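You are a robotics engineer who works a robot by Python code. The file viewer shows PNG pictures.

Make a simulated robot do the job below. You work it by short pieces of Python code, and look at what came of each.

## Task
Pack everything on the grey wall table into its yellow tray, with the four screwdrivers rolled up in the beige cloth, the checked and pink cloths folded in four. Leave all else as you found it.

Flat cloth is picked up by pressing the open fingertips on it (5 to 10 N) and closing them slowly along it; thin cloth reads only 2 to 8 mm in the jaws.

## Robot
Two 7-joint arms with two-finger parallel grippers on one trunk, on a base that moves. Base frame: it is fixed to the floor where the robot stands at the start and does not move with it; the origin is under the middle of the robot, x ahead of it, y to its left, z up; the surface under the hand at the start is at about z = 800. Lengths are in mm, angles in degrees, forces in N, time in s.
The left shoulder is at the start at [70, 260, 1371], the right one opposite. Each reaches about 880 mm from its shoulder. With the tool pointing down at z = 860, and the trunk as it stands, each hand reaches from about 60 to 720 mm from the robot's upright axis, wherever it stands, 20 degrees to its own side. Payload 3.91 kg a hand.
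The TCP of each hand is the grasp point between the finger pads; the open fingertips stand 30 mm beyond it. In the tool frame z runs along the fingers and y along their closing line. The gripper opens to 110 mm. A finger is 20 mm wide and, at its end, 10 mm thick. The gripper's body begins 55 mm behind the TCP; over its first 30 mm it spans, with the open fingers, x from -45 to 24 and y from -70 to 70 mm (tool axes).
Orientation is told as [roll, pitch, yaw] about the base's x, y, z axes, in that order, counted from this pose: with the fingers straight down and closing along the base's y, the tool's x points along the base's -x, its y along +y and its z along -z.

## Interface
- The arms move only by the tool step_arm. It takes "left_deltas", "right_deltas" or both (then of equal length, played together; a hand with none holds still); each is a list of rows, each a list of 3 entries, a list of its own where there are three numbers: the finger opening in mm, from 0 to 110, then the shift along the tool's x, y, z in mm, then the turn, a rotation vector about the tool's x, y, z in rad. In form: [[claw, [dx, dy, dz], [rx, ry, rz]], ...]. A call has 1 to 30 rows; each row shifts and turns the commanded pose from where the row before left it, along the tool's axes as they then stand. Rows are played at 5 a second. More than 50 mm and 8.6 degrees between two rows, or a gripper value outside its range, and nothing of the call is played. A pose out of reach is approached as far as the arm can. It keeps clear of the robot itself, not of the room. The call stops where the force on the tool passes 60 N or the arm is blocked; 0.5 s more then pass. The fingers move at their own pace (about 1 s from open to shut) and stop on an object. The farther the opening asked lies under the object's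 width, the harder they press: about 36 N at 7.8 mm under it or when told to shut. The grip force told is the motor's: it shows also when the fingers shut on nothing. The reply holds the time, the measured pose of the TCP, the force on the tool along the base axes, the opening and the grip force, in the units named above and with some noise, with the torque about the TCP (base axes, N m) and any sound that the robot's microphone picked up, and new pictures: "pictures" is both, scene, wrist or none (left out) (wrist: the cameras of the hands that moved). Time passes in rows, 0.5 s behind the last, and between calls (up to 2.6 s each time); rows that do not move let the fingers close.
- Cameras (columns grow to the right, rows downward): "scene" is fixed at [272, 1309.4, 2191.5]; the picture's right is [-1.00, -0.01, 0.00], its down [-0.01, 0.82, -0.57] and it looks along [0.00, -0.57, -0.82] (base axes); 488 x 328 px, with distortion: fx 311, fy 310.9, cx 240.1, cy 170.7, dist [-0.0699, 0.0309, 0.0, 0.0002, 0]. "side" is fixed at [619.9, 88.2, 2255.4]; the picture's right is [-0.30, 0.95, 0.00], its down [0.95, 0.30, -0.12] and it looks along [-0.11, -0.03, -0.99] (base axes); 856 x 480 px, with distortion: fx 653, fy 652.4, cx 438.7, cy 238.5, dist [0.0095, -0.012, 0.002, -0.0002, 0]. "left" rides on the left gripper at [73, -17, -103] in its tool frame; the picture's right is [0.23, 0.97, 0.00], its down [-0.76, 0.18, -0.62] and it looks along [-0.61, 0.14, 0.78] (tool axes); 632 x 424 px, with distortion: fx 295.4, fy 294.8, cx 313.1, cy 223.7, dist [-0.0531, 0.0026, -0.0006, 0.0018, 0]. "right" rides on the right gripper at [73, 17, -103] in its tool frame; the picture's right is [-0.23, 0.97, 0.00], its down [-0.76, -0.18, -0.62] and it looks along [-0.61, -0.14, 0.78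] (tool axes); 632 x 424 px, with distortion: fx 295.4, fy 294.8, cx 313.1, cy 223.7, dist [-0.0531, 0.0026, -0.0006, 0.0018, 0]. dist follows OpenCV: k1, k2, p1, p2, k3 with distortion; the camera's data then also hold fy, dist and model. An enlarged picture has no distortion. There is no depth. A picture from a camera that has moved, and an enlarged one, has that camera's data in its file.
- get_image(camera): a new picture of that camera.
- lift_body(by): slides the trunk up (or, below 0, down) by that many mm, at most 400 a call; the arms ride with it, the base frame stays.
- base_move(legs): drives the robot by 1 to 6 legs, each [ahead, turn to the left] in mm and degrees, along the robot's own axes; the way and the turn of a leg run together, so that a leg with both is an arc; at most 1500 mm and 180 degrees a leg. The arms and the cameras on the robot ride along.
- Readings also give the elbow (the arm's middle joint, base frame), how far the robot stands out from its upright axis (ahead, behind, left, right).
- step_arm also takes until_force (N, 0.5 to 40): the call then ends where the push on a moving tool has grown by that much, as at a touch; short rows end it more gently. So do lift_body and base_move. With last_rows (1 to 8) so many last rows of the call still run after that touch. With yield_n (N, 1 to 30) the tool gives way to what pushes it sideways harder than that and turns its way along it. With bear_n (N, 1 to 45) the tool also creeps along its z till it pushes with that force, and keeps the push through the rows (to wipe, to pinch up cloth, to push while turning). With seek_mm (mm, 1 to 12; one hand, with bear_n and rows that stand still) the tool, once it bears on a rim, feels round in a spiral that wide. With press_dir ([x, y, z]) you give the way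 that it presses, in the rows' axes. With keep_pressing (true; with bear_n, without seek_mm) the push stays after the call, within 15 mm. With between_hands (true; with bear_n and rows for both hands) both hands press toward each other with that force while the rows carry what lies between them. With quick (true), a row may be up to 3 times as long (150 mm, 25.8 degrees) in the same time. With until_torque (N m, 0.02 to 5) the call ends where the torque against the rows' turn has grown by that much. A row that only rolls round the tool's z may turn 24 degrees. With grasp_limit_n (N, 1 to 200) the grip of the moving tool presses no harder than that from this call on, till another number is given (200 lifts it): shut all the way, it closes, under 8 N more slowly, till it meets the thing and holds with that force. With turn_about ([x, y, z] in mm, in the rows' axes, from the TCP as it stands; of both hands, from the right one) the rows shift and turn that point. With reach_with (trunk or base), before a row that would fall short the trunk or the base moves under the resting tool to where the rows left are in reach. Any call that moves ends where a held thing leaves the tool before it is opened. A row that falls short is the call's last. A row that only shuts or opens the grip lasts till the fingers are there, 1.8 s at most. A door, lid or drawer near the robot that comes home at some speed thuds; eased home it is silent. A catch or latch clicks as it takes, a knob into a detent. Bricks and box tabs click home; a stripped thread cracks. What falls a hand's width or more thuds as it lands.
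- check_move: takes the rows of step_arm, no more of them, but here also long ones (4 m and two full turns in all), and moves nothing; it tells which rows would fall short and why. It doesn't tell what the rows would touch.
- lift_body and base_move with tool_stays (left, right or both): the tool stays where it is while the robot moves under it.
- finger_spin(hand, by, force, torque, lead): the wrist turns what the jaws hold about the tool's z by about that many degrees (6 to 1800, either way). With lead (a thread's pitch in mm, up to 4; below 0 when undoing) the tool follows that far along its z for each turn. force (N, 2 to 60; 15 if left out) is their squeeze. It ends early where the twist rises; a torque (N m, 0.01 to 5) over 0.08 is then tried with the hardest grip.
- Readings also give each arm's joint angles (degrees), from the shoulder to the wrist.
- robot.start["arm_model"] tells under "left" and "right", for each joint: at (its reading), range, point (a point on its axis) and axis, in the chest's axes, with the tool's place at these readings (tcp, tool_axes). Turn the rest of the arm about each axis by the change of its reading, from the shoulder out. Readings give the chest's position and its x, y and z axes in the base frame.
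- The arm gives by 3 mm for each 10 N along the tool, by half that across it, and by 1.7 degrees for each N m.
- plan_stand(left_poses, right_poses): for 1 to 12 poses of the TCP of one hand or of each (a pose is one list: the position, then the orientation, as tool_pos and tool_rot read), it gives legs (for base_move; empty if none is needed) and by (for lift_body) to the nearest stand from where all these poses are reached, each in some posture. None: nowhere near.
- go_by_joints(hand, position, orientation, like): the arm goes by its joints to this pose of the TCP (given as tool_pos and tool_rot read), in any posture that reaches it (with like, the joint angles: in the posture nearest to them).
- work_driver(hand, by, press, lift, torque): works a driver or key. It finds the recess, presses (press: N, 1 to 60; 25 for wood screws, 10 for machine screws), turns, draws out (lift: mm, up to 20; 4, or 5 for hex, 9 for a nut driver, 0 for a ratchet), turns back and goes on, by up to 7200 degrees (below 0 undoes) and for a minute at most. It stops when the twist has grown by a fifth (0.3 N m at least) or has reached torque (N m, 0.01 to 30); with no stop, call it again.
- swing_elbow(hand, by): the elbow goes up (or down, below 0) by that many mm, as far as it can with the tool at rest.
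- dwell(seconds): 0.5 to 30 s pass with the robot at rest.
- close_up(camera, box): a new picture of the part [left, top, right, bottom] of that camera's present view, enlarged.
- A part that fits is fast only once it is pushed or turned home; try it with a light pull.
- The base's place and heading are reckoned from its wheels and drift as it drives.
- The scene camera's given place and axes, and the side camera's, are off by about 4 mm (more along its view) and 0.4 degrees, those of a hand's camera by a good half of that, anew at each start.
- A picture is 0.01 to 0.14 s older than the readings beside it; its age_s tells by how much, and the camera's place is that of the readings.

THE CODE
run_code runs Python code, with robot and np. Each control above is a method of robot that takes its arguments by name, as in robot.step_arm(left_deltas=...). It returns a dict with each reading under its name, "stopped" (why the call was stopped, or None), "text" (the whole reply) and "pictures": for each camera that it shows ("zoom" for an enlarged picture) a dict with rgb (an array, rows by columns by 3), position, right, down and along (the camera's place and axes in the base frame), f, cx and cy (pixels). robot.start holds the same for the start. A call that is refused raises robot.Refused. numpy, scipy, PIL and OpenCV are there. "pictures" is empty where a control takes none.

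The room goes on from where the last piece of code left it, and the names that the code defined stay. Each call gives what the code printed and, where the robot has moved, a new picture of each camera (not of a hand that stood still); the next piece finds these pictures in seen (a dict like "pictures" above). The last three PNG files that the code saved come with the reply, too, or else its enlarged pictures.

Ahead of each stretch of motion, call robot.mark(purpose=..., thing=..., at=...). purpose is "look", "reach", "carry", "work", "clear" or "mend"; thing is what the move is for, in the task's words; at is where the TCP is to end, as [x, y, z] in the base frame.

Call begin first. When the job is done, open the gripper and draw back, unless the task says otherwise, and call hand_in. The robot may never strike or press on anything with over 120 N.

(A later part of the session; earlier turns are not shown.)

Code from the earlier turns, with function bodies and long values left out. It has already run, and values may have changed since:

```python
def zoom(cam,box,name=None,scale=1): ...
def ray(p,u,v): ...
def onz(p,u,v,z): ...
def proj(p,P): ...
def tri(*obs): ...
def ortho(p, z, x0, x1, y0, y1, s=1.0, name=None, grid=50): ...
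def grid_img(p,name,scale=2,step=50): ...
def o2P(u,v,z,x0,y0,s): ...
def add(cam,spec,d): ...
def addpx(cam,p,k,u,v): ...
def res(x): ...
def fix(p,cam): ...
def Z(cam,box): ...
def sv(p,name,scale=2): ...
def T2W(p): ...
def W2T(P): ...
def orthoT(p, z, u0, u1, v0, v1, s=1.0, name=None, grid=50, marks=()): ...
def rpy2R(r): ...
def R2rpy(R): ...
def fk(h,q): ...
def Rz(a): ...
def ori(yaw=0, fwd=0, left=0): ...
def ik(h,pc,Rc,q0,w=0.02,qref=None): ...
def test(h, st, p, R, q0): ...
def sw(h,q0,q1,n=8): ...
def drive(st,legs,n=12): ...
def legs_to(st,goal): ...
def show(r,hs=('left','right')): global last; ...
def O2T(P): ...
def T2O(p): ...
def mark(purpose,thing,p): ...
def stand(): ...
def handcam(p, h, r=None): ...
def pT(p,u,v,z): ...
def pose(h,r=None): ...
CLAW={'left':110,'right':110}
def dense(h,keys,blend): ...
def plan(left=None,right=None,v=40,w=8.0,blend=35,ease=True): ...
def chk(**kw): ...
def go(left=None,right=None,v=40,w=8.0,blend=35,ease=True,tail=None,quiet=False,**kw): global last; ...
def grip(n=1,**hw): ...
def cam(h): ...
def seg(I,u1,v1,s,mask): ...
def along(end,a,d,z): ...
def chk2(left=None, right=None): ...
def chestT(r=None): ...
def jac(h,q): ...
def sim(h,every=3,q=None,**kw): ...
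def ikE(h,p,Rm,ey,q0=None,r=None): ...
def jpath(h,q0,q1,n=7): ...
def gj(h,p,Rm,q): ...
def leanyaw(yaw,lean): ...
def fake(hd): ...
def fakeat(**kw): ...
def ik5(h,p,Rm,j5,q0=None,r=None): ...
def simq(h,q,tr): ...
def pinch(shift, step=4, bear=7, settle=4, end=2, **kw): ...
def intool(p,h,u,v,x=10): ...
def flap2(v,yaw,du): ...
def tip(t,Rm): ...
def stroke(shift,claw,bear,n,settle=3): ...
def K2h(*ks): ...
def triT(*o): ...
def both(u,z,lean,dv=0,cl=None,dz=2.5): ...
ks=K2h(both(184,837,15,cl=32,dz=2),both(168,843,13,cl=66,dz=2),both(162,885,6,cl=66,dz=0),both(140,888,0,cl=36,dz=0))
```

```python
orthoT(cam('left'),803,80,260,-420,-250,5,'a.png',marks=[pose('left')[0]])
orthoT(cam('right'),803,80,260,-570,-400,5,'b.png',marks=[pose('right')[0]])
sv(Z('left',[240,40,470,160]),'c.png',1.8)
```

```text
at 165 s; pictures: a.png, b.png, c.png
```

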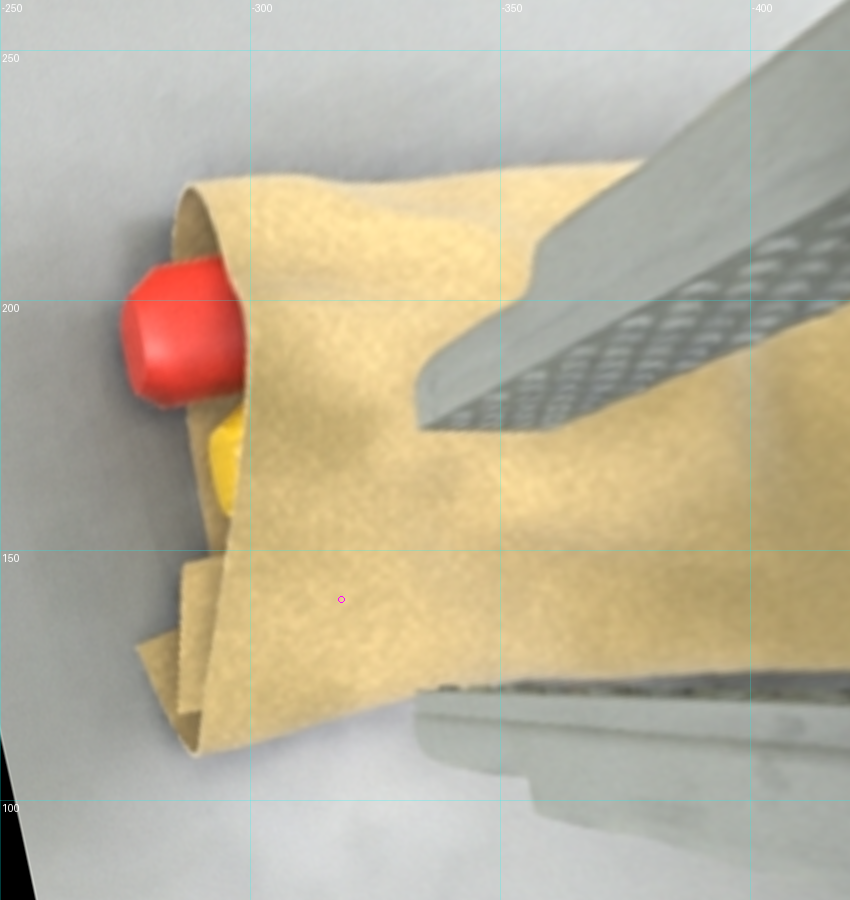

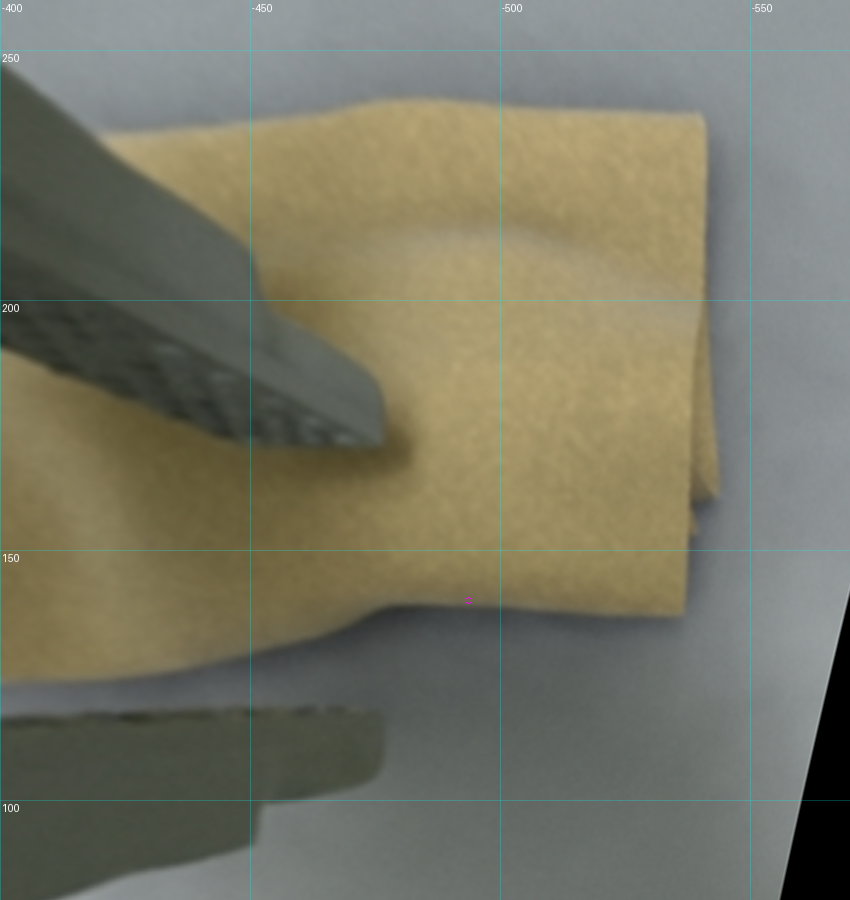

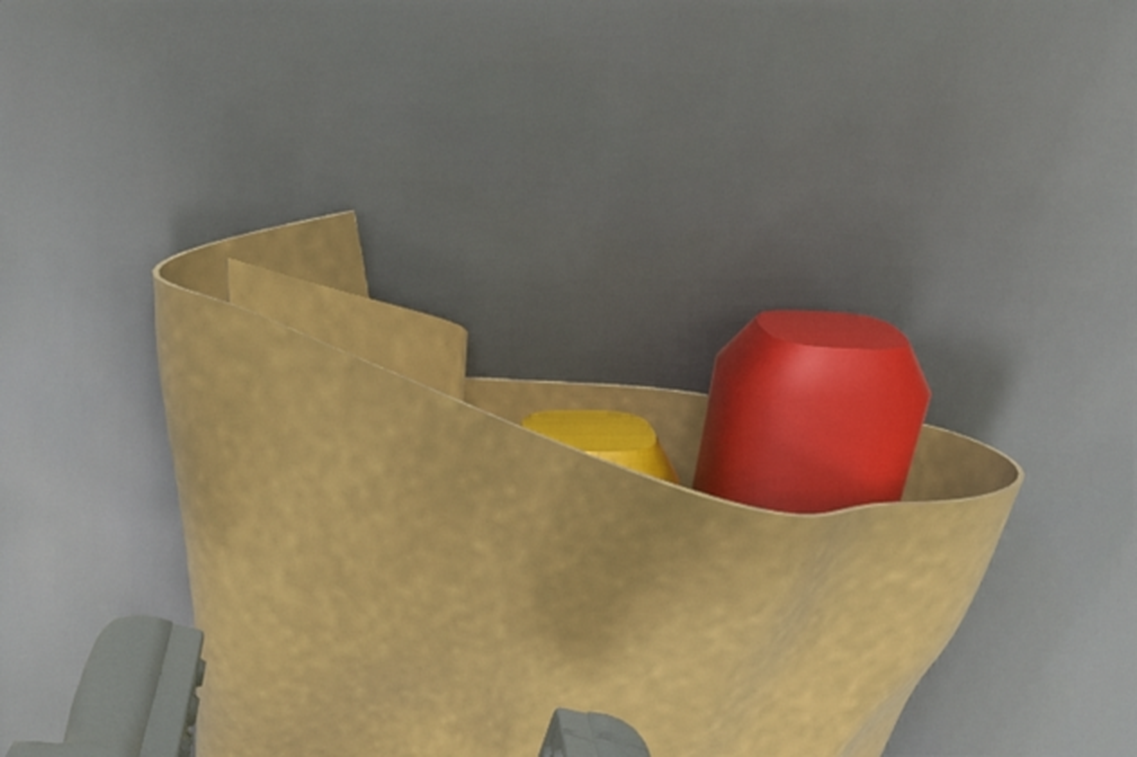

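```python
from scipy import ndimage as ndi
def ZH(h,box): return handcam(robot.close_up(camera=h,box=box)['pictures']['zoom'],h)
def sweep(ps,u0,u1,v0,v1,zs_,s=1.5,win=9):
    best=[]
    for z in zs_:
        Is=[]
        for p in ps:
            g=np.array(orthoT(p,z,u0,u1,v0,v1,s,None,grid=0).convert('L')).astype(np.float32)
            g=ndi.gaussian_filter(g,0.6*s)-ndi.gaussian_filter(g,2.5*s);Is.append(g)
        sc=0
        for i in range(len(Is)):
            for j in range(i):
                a,b=Is[i],Is[j];f=lambda x:ndi.gaussian_filter(x,win*s/2)
                sc=sc+f(a*b)/np.sqrt(f(a*a)*f(b*b)+1e-6)
        best.append(sc)
    best=np.array(best);return np.array(zs_)[best.argmax(0)],best.max(0)
zS=Z('side',[215,270,345,345]);zR=ZH('right',[130,40,400,280]);zC=Z('scene',[150,80,205,120])
for nm,ps in(('side+right',[zS,zR]),('side+scene',[zS,zC])):
    Hm,Sc=sweep(ps,120,240,-540,-380,np.arange(800,850,1.0),win=10)
    print(nm)
    for v in range(-400,-541,-20):
        print(v,[(int(Hm[int((240-u)*1.5),min(int((-380-v)*1.5),Hm.shape[1]-1)])-800 if Sc[int((240-u)*1.5),min(int((-380-v)*1.5),Hm.shape[1]-1)]>.45 else None) for u in range(130,235,10)])
sv(zR,'a.png',1.6);sv(zS,'b.png',1.4)
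```

```text
side+right
-400 [None, None, None, None, None, None, None, None, None, None, None]
-420 [None, None, None, None, None, None, None, None, None, None, None]
-440 [None, None, None, None, None, None, None, None, None, None, 13]
-460 [2, 3, None, None, None, None, None, None, None, 16, 16]
-480 [None, None, None, None, None, None, None, None, None, 21, 22]
-500 [None, None, None, None, None, None, None, None, None, 20, 20]
-520 [None, None, None, None, None, None, None, None, None, 15, 14]
-540 [None, None, None, None, None, None, None, None, None, 11, 11]
side+scene
-400 [None, None, None, None, None, None, None, 14, None, 16, 11]
-420 [None, None, None, None, None, None, None, None, 14, 14, 1]
-440 [None, None, None, None, None, None, None, None, None, 14, 6]
-460 [None, None, None, None, None, None, None, None, None, 15, 10]
-480 [None, 17, 17, None, None, None, None, None, None, 32, 10]
-500 [None, 49, None, None, None, 14, 14, 14, 1, 20, 22]
-520 [None, None, None, None, None, None, None, None, None, None, 17]
-540 [44, None, None, 5, 4, 2, 6, None, None, None, 11]
at 165 s; pictures: a.png, b.png
```

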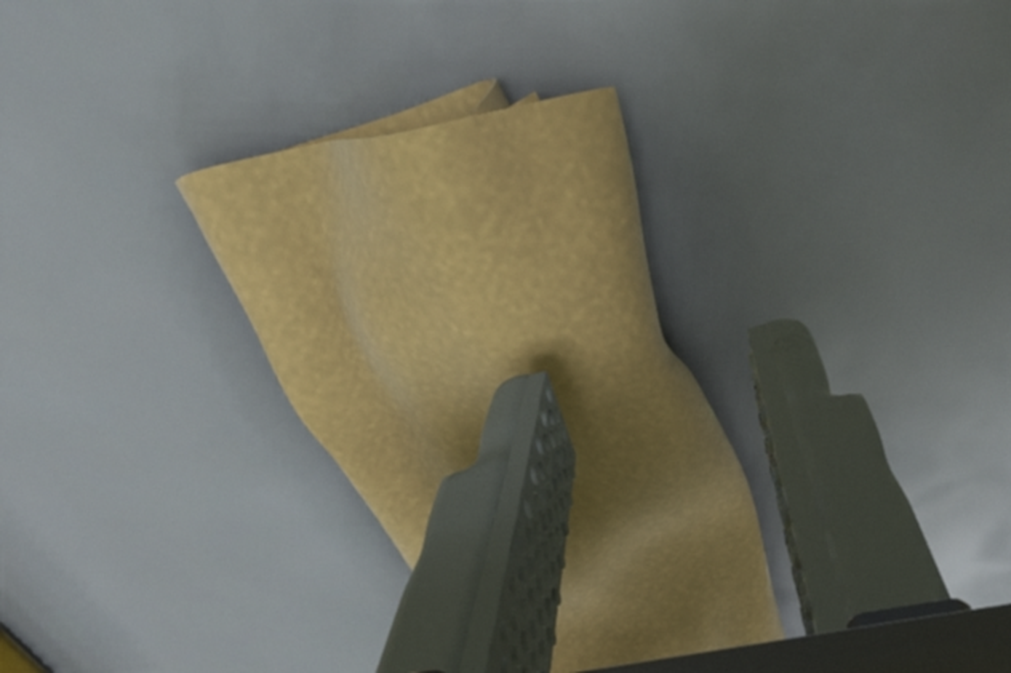

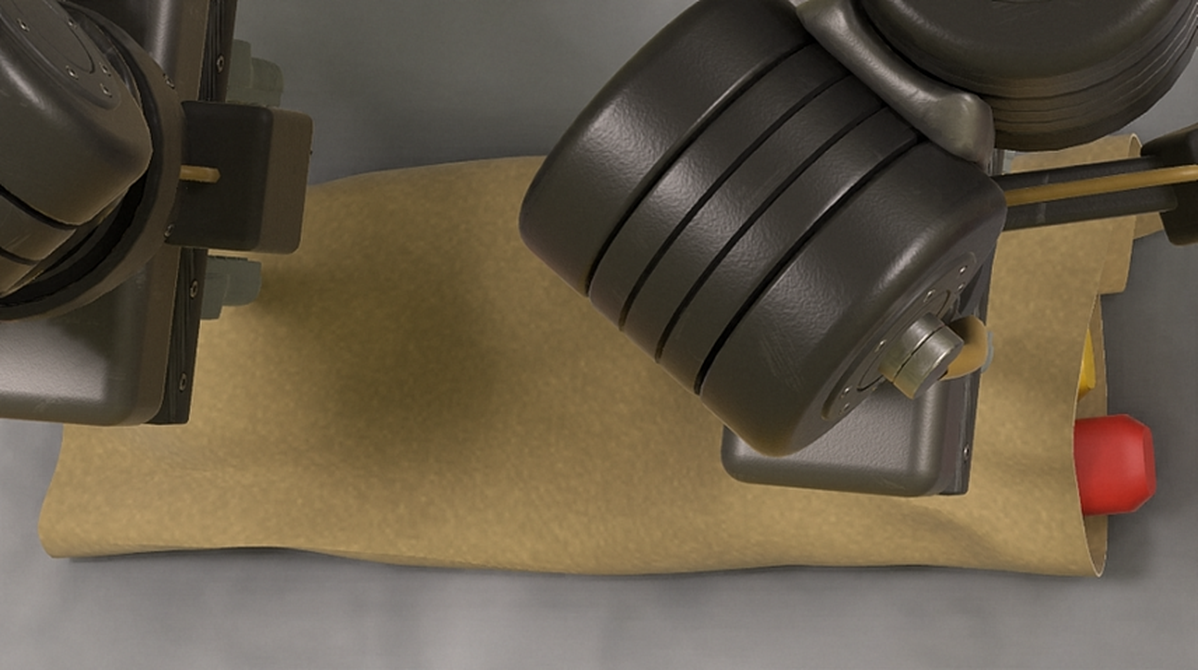

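```python
zR0=ZH('right',[130,40,400,280]);zL0=ZH('left',[240,40,480,260])
mark('mend','beige cloth',(180,-400,858))
r=go(left=[((177,-322,880),ori(-90),24)],right=[((183,-480,886),ori(90),24)],v=16,quiet=True)
zR1=ZH('right',[190,10,470,280]);zL1=ZH('left',[170,20,440,260])
def tab(ps,v0,v1,vs):
    Hm,Sc=sweep(ps,120,240,v0,v1,np.arange(798,852,1.0),win=8)
    print('    u',list(range(130,235,8)))
    for v in vs:
        ix=lambda u:(int((240-u)*1.5),min(int((v1-v)*1.5),Hm.shape[1]-1))
        print(v,[(int(Hm[ix(u)])-800 if Sc[ix(u)]>.55 else None) for u in range(130,235,8)])
tab([zR0,zR1],-545,-420,range(-440,-541,-10));tab([zL0,zL1],-400,-280,range(-295,-380,-10))
```

```text
rows 4 err {'left': array([0.3, 0.5, 0.5]), 'right': array([-0.1, -0.6,  0.6])}
    u [130, 138, 146, 154, 162, 170, 178, 186, 194, 202, 210, 218, 226, 234]
-440 [9, None, None, None, None, None, None, None, None, None, None, 8, None, None]
-450 [11, None, None, None, None, None, None, None, None, None, None, None, 15, 14]
-460 [13, 13, None, None, None, None, None, None, None, None, None, 19, 18, 18]
-470 [15, 15, None, None, None, None, None, None, None, None, None, 21, 21, 21]
-480 [18, 20, None, None, None, None, None, None, None, None, None, 24, 24, 24]
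-490 [21, 22, 22, None, None, None, None, None, 25, None, 19, 25, 25, 25]
-500 [20, 20, 22, None, None, None, None, 30, 27, 23, 21, 23, 24, 23]
-510 [16, 16, None, 27, 30, 33, 32, 30, 26, 22, 19, 21, 20, 20]
-520 [13, 14, 20, 24, 29, 31, 31, 29, 24, 19, 15, 19, 18, 18]
-530 [None, 11, 15, 19, 28, 31, 31, 27, None, 12, 12, 16, 15, 15]
-540 [None, None, 50, 14, 18, 33, 33, 30, 11, 9, 10, 14, 14, 13]
    u [130, 138, 146, 154, 162, 170, 178, 186, 194, 202, 210, 218, 226, 234]
-295 [17, -1, -1, -1, 21, 16, 32, 32, 29, 26, 22, 20, 19, None]
-305 [19, 20, 20, 21, 23, 9, 27, 1, 27, 24, 20, 19, 18, None]
-315 [20, 21, 21, 21, None, None, 25, 27, 26, 24, 16, 16, 15, None]
-325 [21, 21, 20, None, None, None, None, None, None, None, 18, 15, 15, 9]
-335 [17, 19, None, None, None, None, None, None, None, None, 17, 15, 15, 14]
-345 [12, 16, None, None, None, None, None, None, None, None, None, 14, 13, 10]
-355 [8, 13, 16, None, None, None, None, None, None, None, 8, None, None, None]
-365 [7, 13, None, None, None, None, None, None, None, None, None, None, None, None]
-375 [6, None, None, None, None, None, None, None, None, None, None, None, None, None]
at 167 s; pictures: scene, right, left, side, 226_zoom.png, 228_zoom.png, 229_zoom.png
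```

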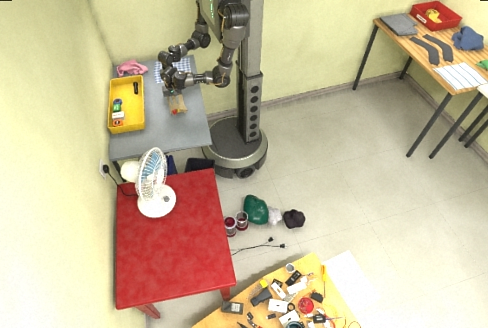

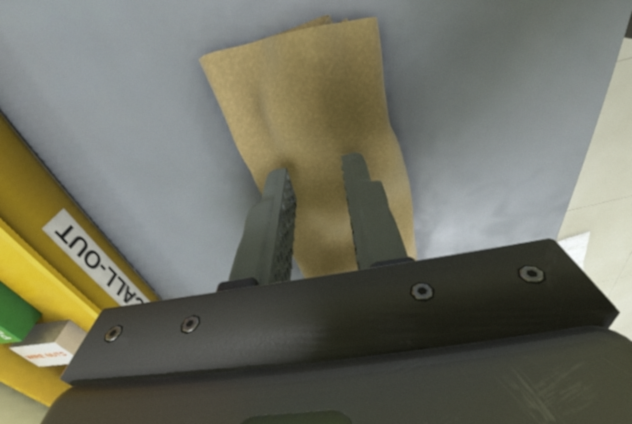

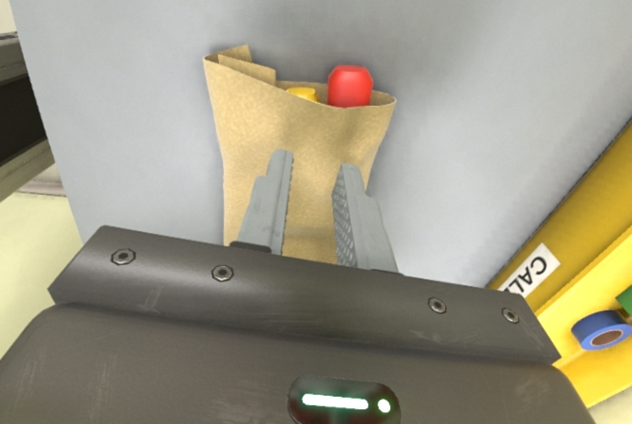

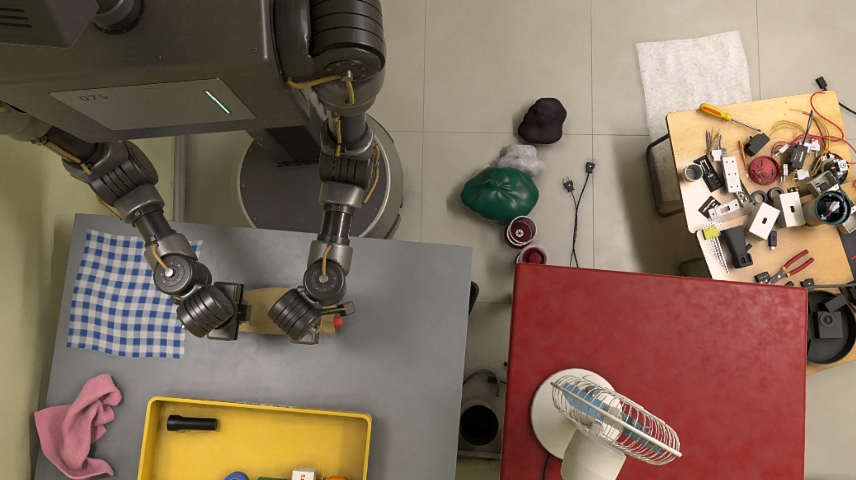

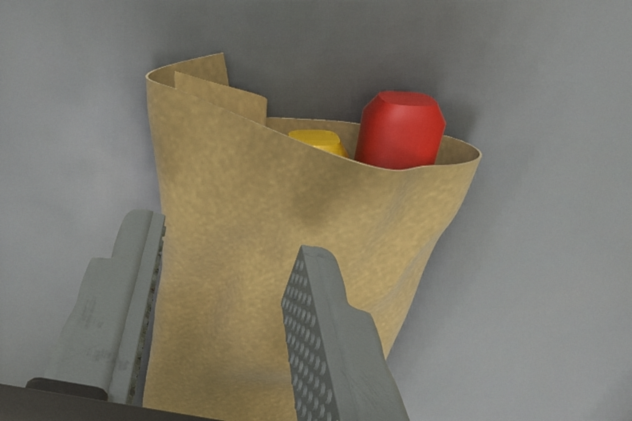

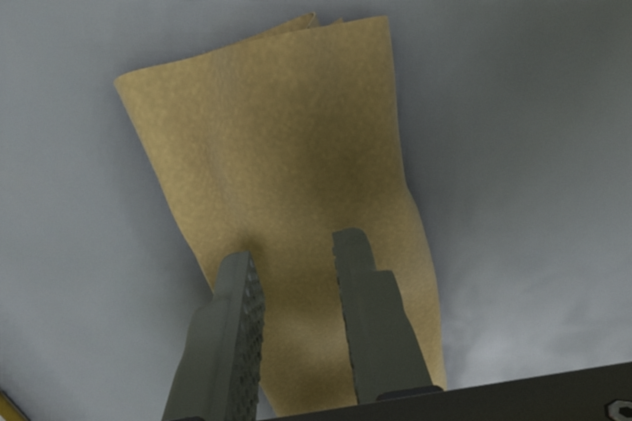

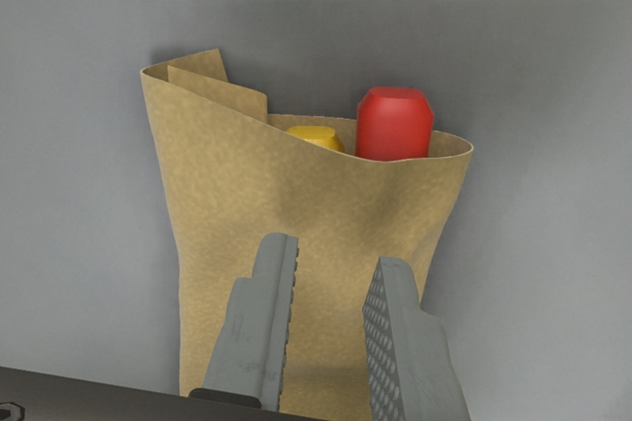

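```python
mark('mend','beige cloth',(177,-335,857))
go(left=[((177.5,-335,861),ori(-90),27)],v=12,quiet=True)
r=pinch({'left':(0,0,0)},step=4.5,bear=4)
sv(Z('left',[190,40,440,240]),'a.png',1.5)
```

```text
rows 3 err {'left': array([-0.4,  0.1,  0.2])}
t 172.1 stopped None base [344.2, -415.8, 22.2] chestz 1424.6
  left T [ 177.4 -335.1  855.7] rot [-0.3, 0.0, -77.2] F [0.3, 0.0, 3.7] w 0.0 g 27.6 elb [-112. -250. 1057.] q [  9.  -5. -18.  84. -32. -94. -50.]
  > left joints allow a turn about the tool's z of: [170.0, -220.0]
at 172 s; pictures: scene, left, side, a.png
```

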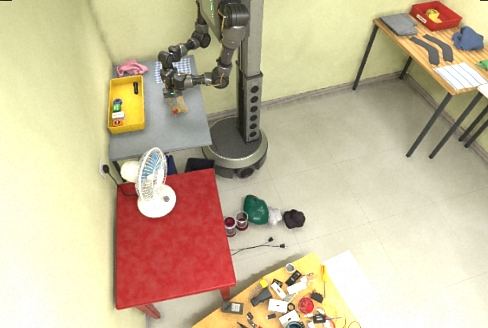

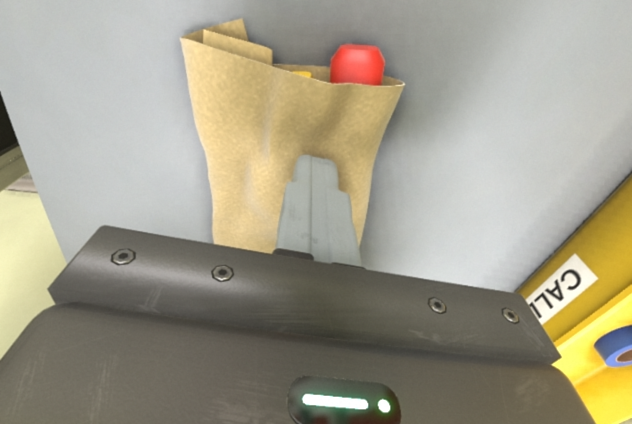

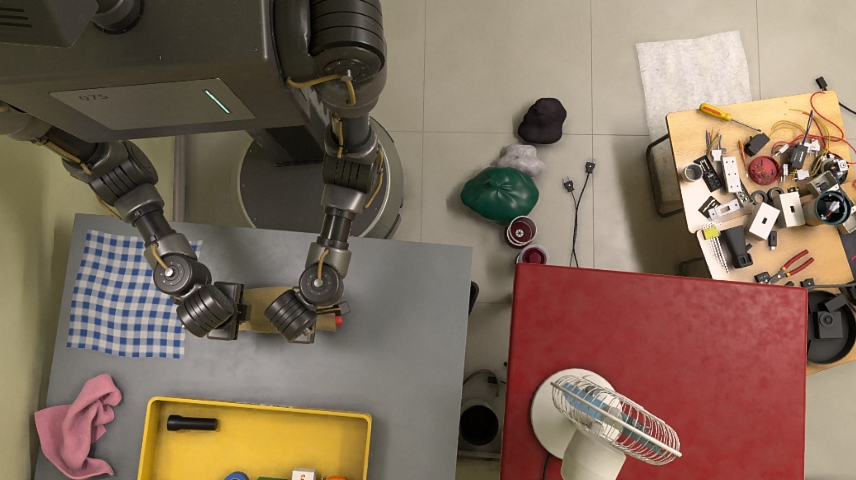

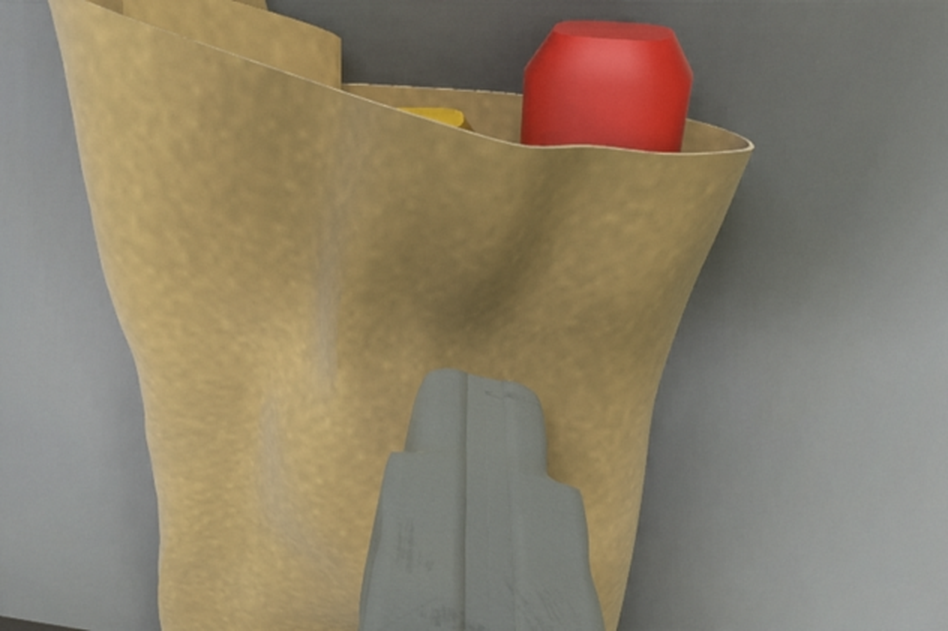

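```python
print('hem corner',triT((zL0,175,72),(zL1,168,67)),'apex',triT((zL0,266,96),(zL1,267,94)),'flap2 corner',triT((zL0,222,52),(zL1,218,48)),'fold',triT((zL0,146,76),(zL1,141,71)))
print('right corner',triT((zR0,613/1.6,88/1.6),(zR1,389,16)),'kink',triT((zR0,665/1.6,340/1.6),(zR1,407,190)),'small',triT((zR0,537/1.6,93/1.6),(zR1,342,19)),'base fold',triT((zR0,496/1.6,79/1.6),(zR1,314,13)),'far',triT((zR0,176/1.6,183/1.6),(zR1,113,81)))
sv(Z('right',[270,0,430,110]),'a.png',1.5)
sv(Z('scene',[155,95,200,125]),'b.png',2)
```

```text
hem corner (array([ 118. , -285.3,  806.6]), [0.1, 0.1]) apex (array([ 148.2, -288.1,  795.2]), [0.1, 0.1]) flap2 corner (array([ 131. , -278.2,  796.9]), [0.0, 0.0]) fold (array([ 109.3, -288.5,  805.3]), [0.0, 0.0])
right corner (array([ 136.6, -537.3,  810.9]), [0.1, 0.1]) kink (array([ 137.1, -483.6,  819.4]), [1.9, 1.9]) small (array([ 151.6, -540.1,  811.7]), [0.0, 0.0]) base fold (array([ 159.9, -543.5,  805.7]), [0.1, 0.1]) far (array([ 232.1, -541.1,  811.3]), [0.2, 0.2])
at 172 s; pictures: a.png, b.png
```

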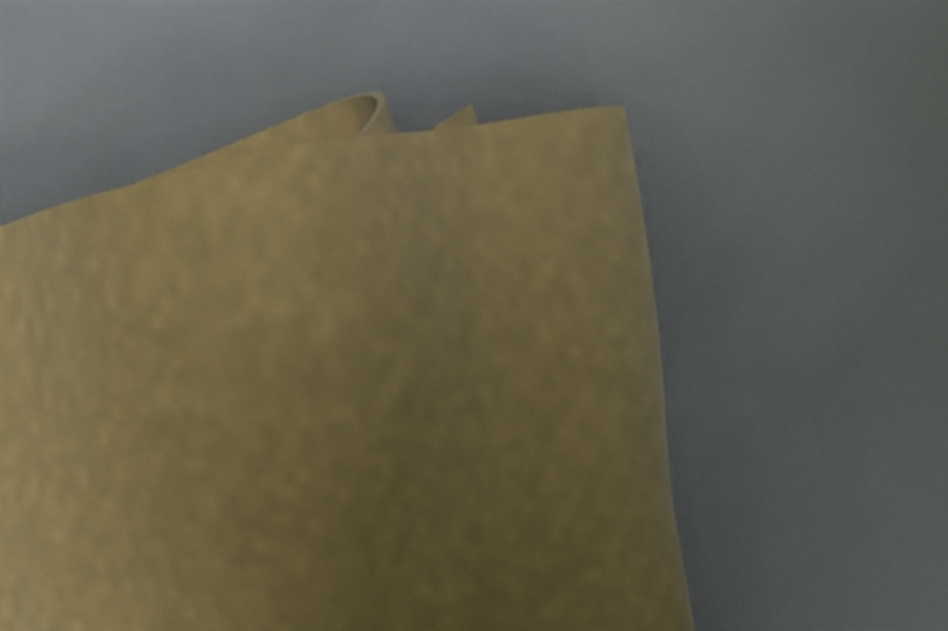

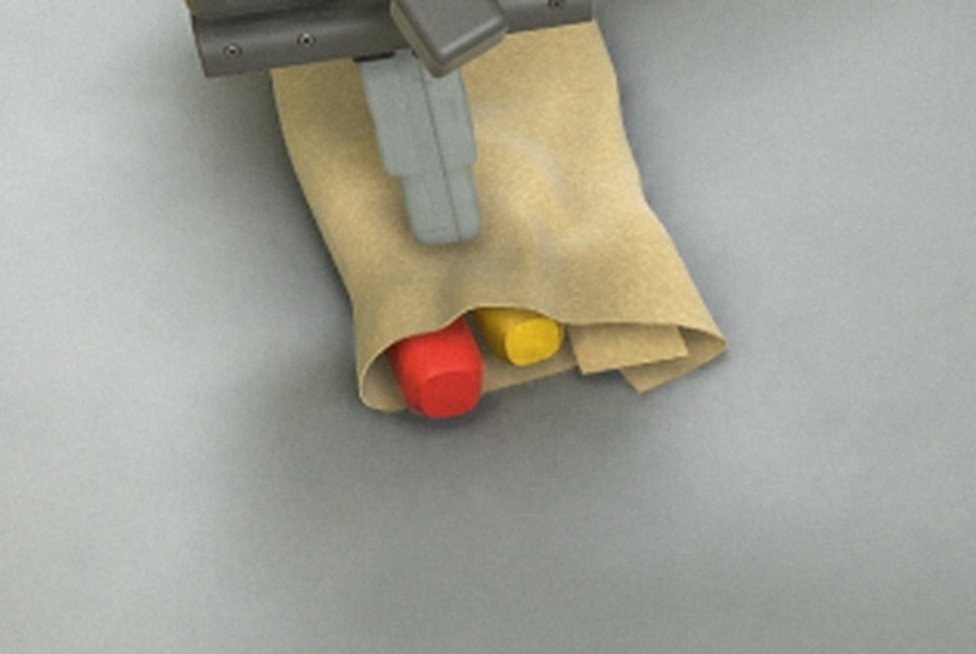

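```python
Re=ori(90,40);cdir=np.array([np.cos(np.radians(40)),0,np.sin(np.radians(40))])
def edgepose(u,z,v=-515,op=24): return np.array([u,v,z])+cdir*op/2-30*Re[:,2]
KR=[(edgepose(108,835),Re,24),(edgepose(116,809),Re,24),(edgepose(143,808.7),Re,24)]
KL=[((172,-330,885),ori(-90),20),((165,-325,890),ori(-90),30),((160,-322,892),ori(-90),30)]
sim('right',left=KL,right=KR,v=[25,14,8],blend=10);chk(left=KL,right=KR,v=[25,14,8],blend=10)
```

```text
0 [ 183. -481.  887.] [   6.   -5.  -28.   93.   -5. -100.  -47.] elb chest [ 136. -216. -371.] T [ -57. -679. 1053.]
3 [ 140. -498.  876.] [ 14.  17. -69. 104.   2. -88. -13.] elb chest [ 173. -346. -355.] T [   2. -801. 1070.]
6 [ 101. -515.  857.] [  45.   11. -131.  102.   13.  -95.   34.] elb chest [ 321. -307. -281.] T [ 141. -737. 1144.]
9 [ 121. -515.  840.] [  44.   12. -128.   97.   13.  -90.   32.] elb chest [ 316. -313. -284.] T [ 138. -744. 1141.]
11 [ 133. -515.  839.] [  44.   13. -127.   96.   12.  -89.   31.] elb chest [ 316. -319. -282.] T [ 139. -749. 1142.]
rows 11
every row is in reach
at 172 s; pictures: scene, side
```

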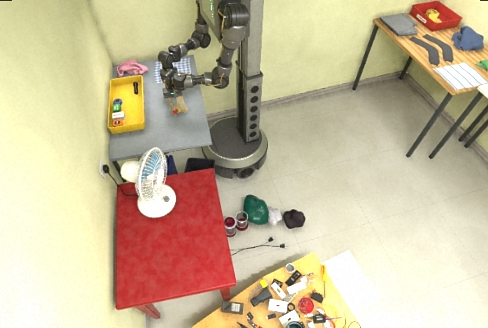

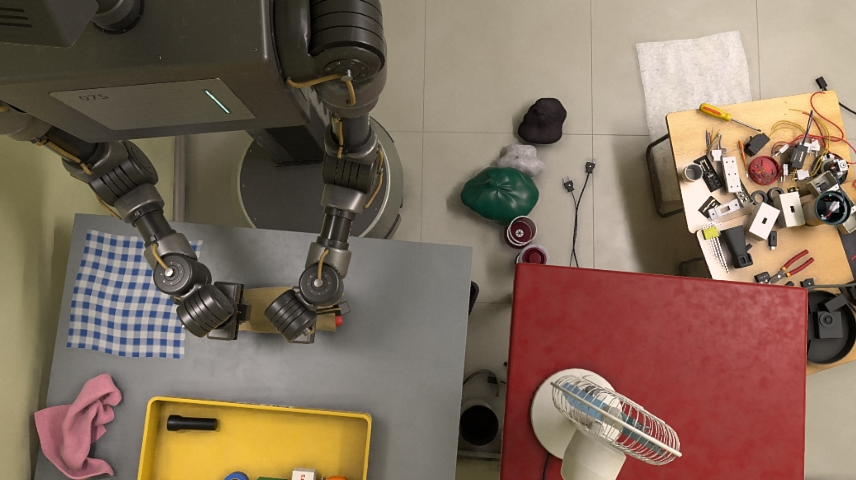

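```python
th=35;Re=ori(90,th);cdir=np.array([np.cos(np.radians(th)),0,np.sin(np.radians(th))])
KR=[(edgepose(112,835),Re,24),(edgepose(120,808.5),Re,24),(edgepose(143,808),Re,24)]
mark('mend','beige cloth',KR[-1][0])
r=go(left=KL,right=KR,v=[25,12,7],blend=8)
sv(Z('right',[200,40,440,230]),'a.png',1.6)
```

```text
t 174.8 stopped None base [344.2, -415.8, 22.2] chestz 1424.9
  left T [ 159.6 -321.9  890.3] rot [0.1, -0.1, -77.5] F [0.5, 0.2, -0.1] w 28.9 g 0.1 elb [-136. -268. 1054.] q [   4.   -8.  -12.   94.  -34. -102.  -54.]
  right T [ 136.3 -515.   839.3] rot [-34.8, 0.4, 102.6] F [-0.3, -0.4, -0.1] w 25.5 g 0.1 elb [ 120. -779. 1129.] q [  39.   17. -114.   98.    5.  -85.   26.]
  > left joints allow a turn about the tool's z of: [20.0, -40.0]
  > right joints allow a turn about the tool's z of: [270.0, -310.0]
  rows 11 err {'left': array([-0.4,  0.1, -1.7]), 'right': array([ 0.7, -0. , -0.2])}
at 175 s; pictures: scene, right, left, side, a.png
```

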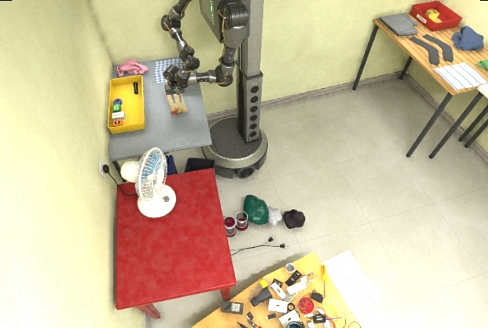

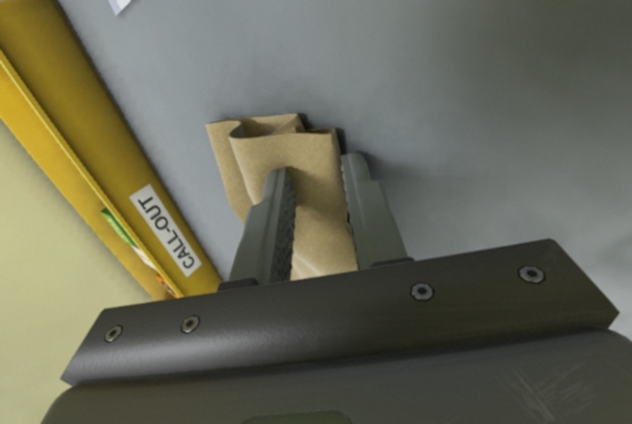

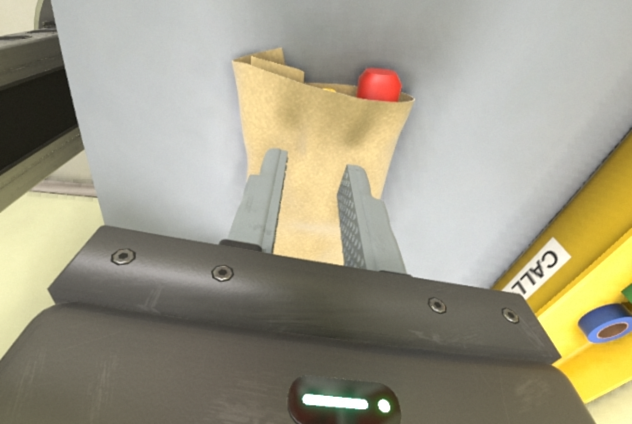

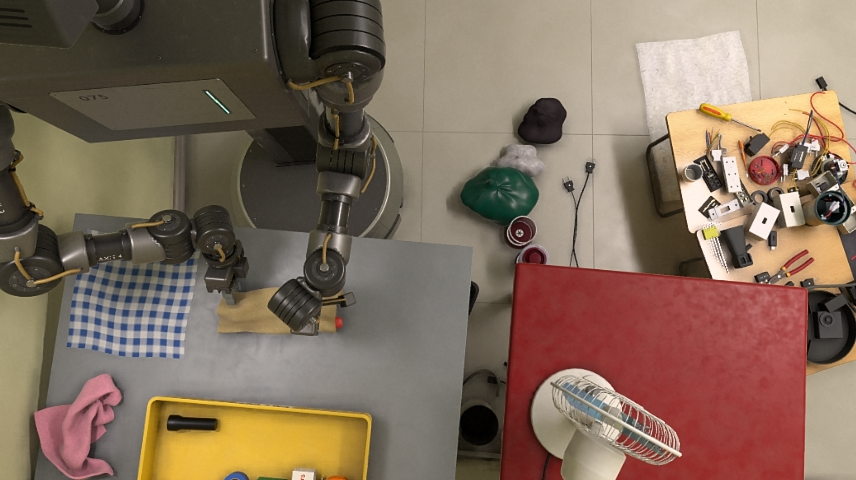

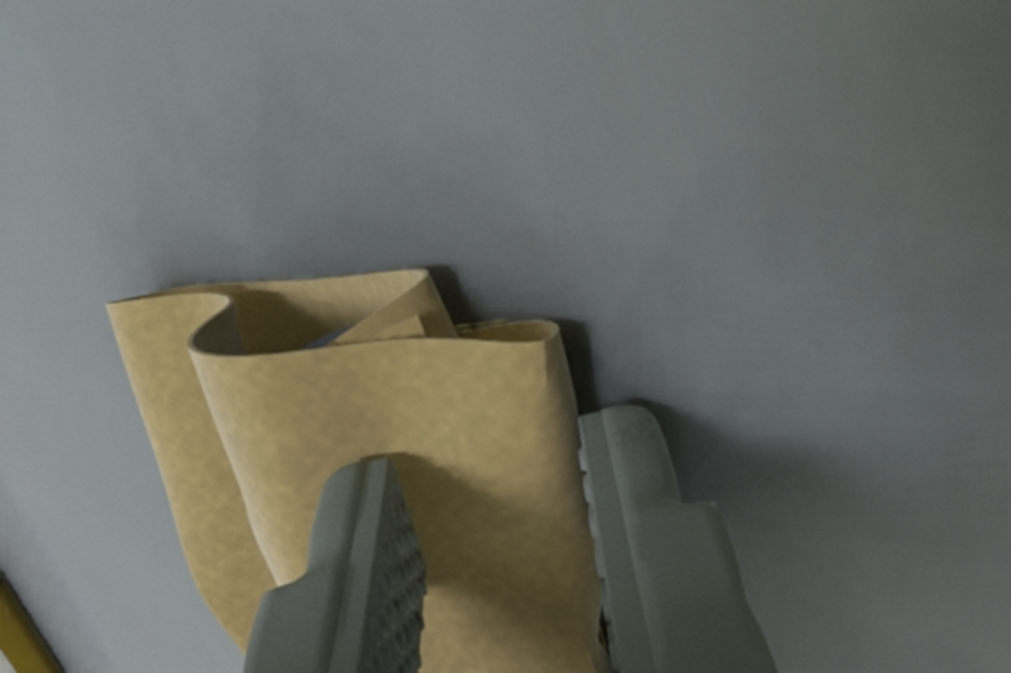

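```python
rows=[[c,[0,0,1.0],[0,0,0]] for c in (19,14,9,4,0)]+[[0,[0,0,0],[0,0,0]]]
r=show(robot.step_arm(right_deltas=rows,grasp_limit_n=200),('right',));CLAW['right']=0
sv(Z('right',[200,40,440,230]),'a.png',1.6)
```

```text
t 176.1 stopped None base [344.2, -415.8, 22.2] chestz 1424.9
  right T [ 138.5 -515.4  835.6] rot [-34.9, 0.4, 102.6] F [-0.1, -0.5, 0.5] w 1.7 g 35.4 elb [ 119. -778. 1129.] q [  39.   17. -114.   96.    5.  -85.   26.]
  > right joints allow a turn about the tool's z of: [270.0, -300.0]
at 176 s; pictures: scene, right, side, a.png
```

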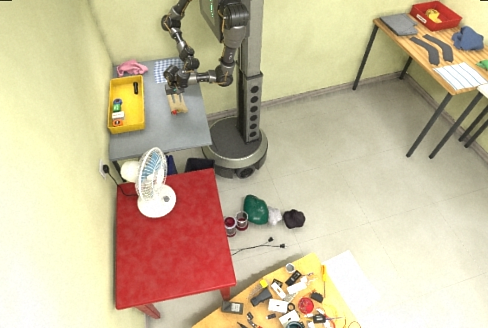

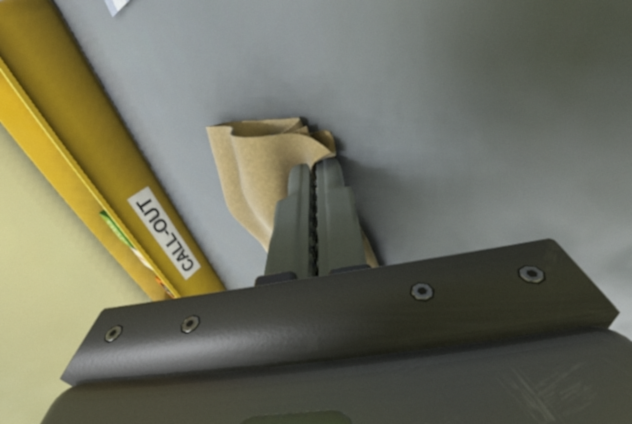

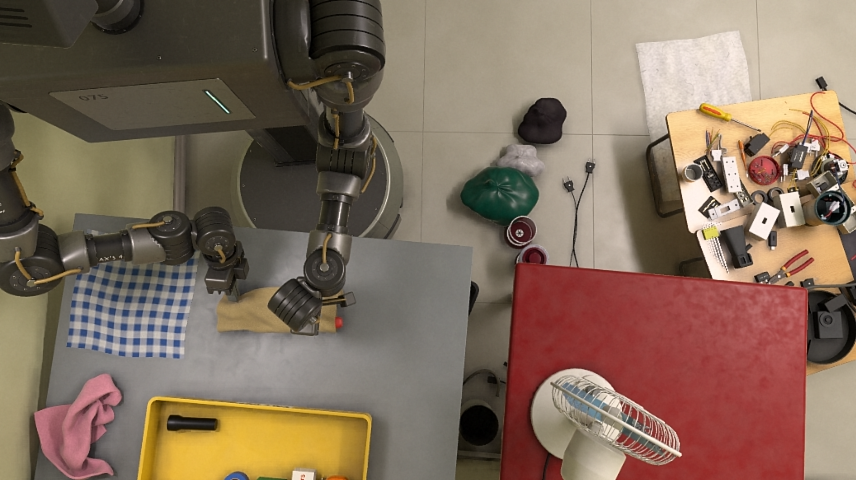

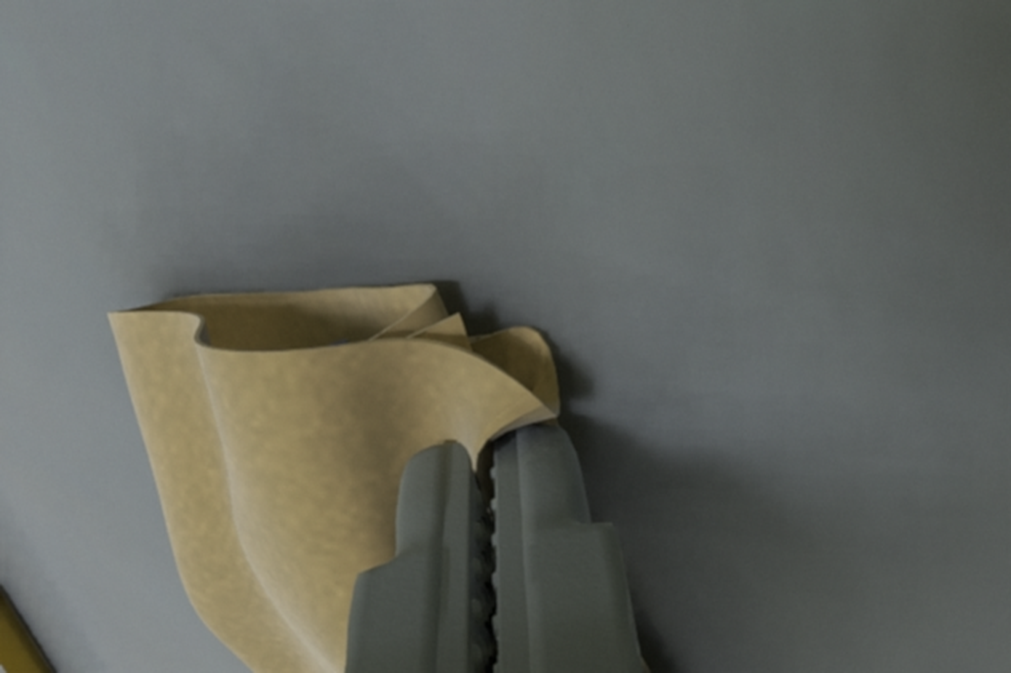

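```python
KR=[tip((140,-513,845),ori(90,30)),tip((165,-508,900),ori(90,22)),tip((200,-505,920),ori(90,18))]
sim('right',right=KR,v=18);chk(right=KR,v=18)
mark('mend','beige cloth',KR[-1][0])
r=go(right=KR,v=18,blend=20)
sv(Z('scene',[140,70,215,125]),'a.png',2)
sv(cam('left'),'b.png',1.6)
```

```text
0 [ 139. -515.  836.] [  39.   17. -114.   97.    5.  -85.   26.] elb chest [ 292. -344. -296.] T [ 119. -779. 1129.]
3 [ 131. -512.  879.] [ 30.  22. -95. 106.  -0. -89.  13.] elb chest [ 250. -372. -314.] T [  83. -813. 1110.]
6 [ 156. -508.  924.] [ 14.  18. -62. 111.  -2. -95. -15.] elb chest [ 172. -352. -354.] T [   2. -807. 1071.]
9 [ 191. -505.  949.] [ 10.  11. -47. 110.  -1. -99. -31.] elb chest [ 157. -309. -366.] T [ -20. -767. 1059.]
rows 9
every row is in reach
t 178.2 stopped None base [344.2, -415.8, 22.2] chestz 1424.3
  right T [ 191.  -505.   948.6] rot [-18.1, -0.2, 102.9] F [-0.3, -0.1, -0.9] w 1.7 g 36.3 elb [ -24. -765. 1057.] q [  9.  10. -45. 110.  -4. -99. -30.]
  > right joints allow a turn about the tool's z of: [240.0, -170.0]
  rows 9 err {'right': array([0.3, 0. , 0.1])}
at 178 s; pictures: scene, right, side, a.png, b.png
```

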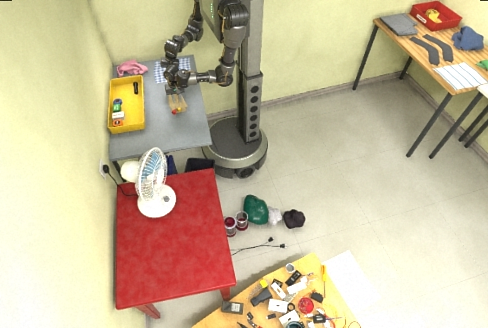

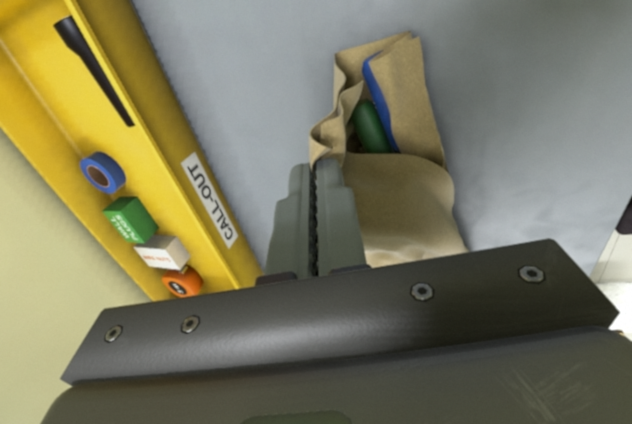

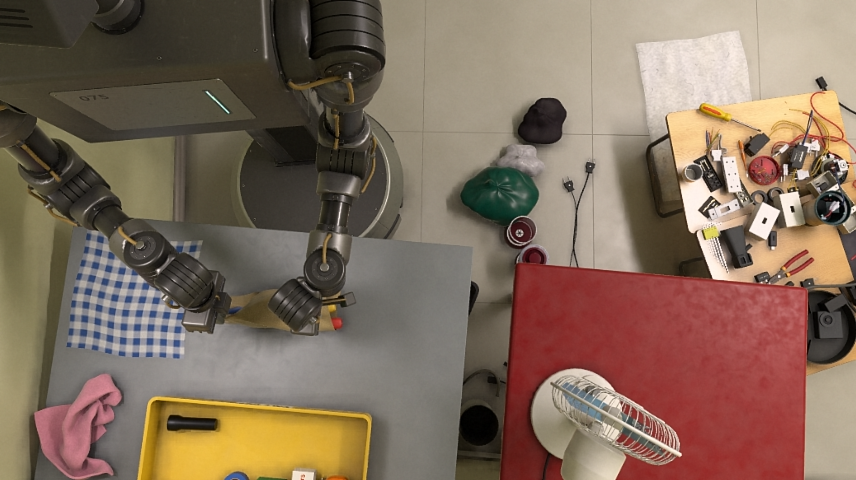

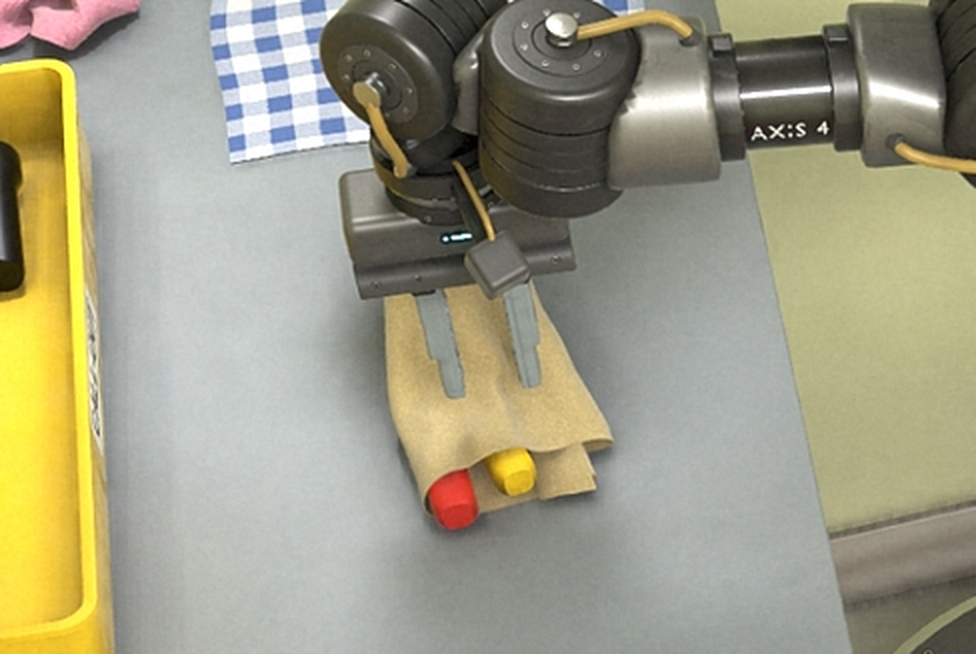

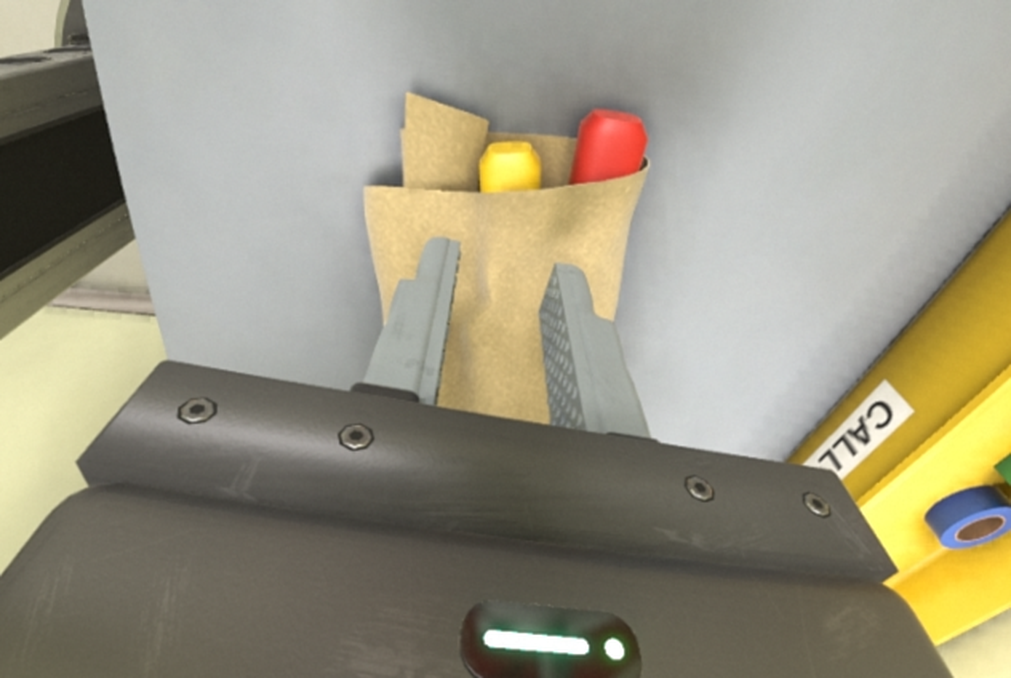

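```python
p=Z('side',[195,240,375,410]); sv(p,'a.png',1)
p2=Z('scene',[140,75,215,125]); sv(p2,'b.png',1)
p3=cam('side'); sv(p3,'c.png',1.5)
print(pose('left'),pose('right'))
```

```text
(array([ 159.51474394, -322.00604303,  890.3       ]), array([[ 0.00317045,  0.99999346,  0.00173979],
       [ 0.99999345, -0.00316741, -0.00175085],
       [-0.00174533,  0.00174533, -0.99999695]])) (array([ 191.01312524, -504.98479036,  948.6       ]), array([[ 0.00381082, -0.95051296,  0.31066153],
       [-0.99998665, -0.00253781,  0.00450184],
       [-0.00349065, -0.31067454, -0.95050994]]))
at 178 s; pictures: a.png, b.png, c.png
```

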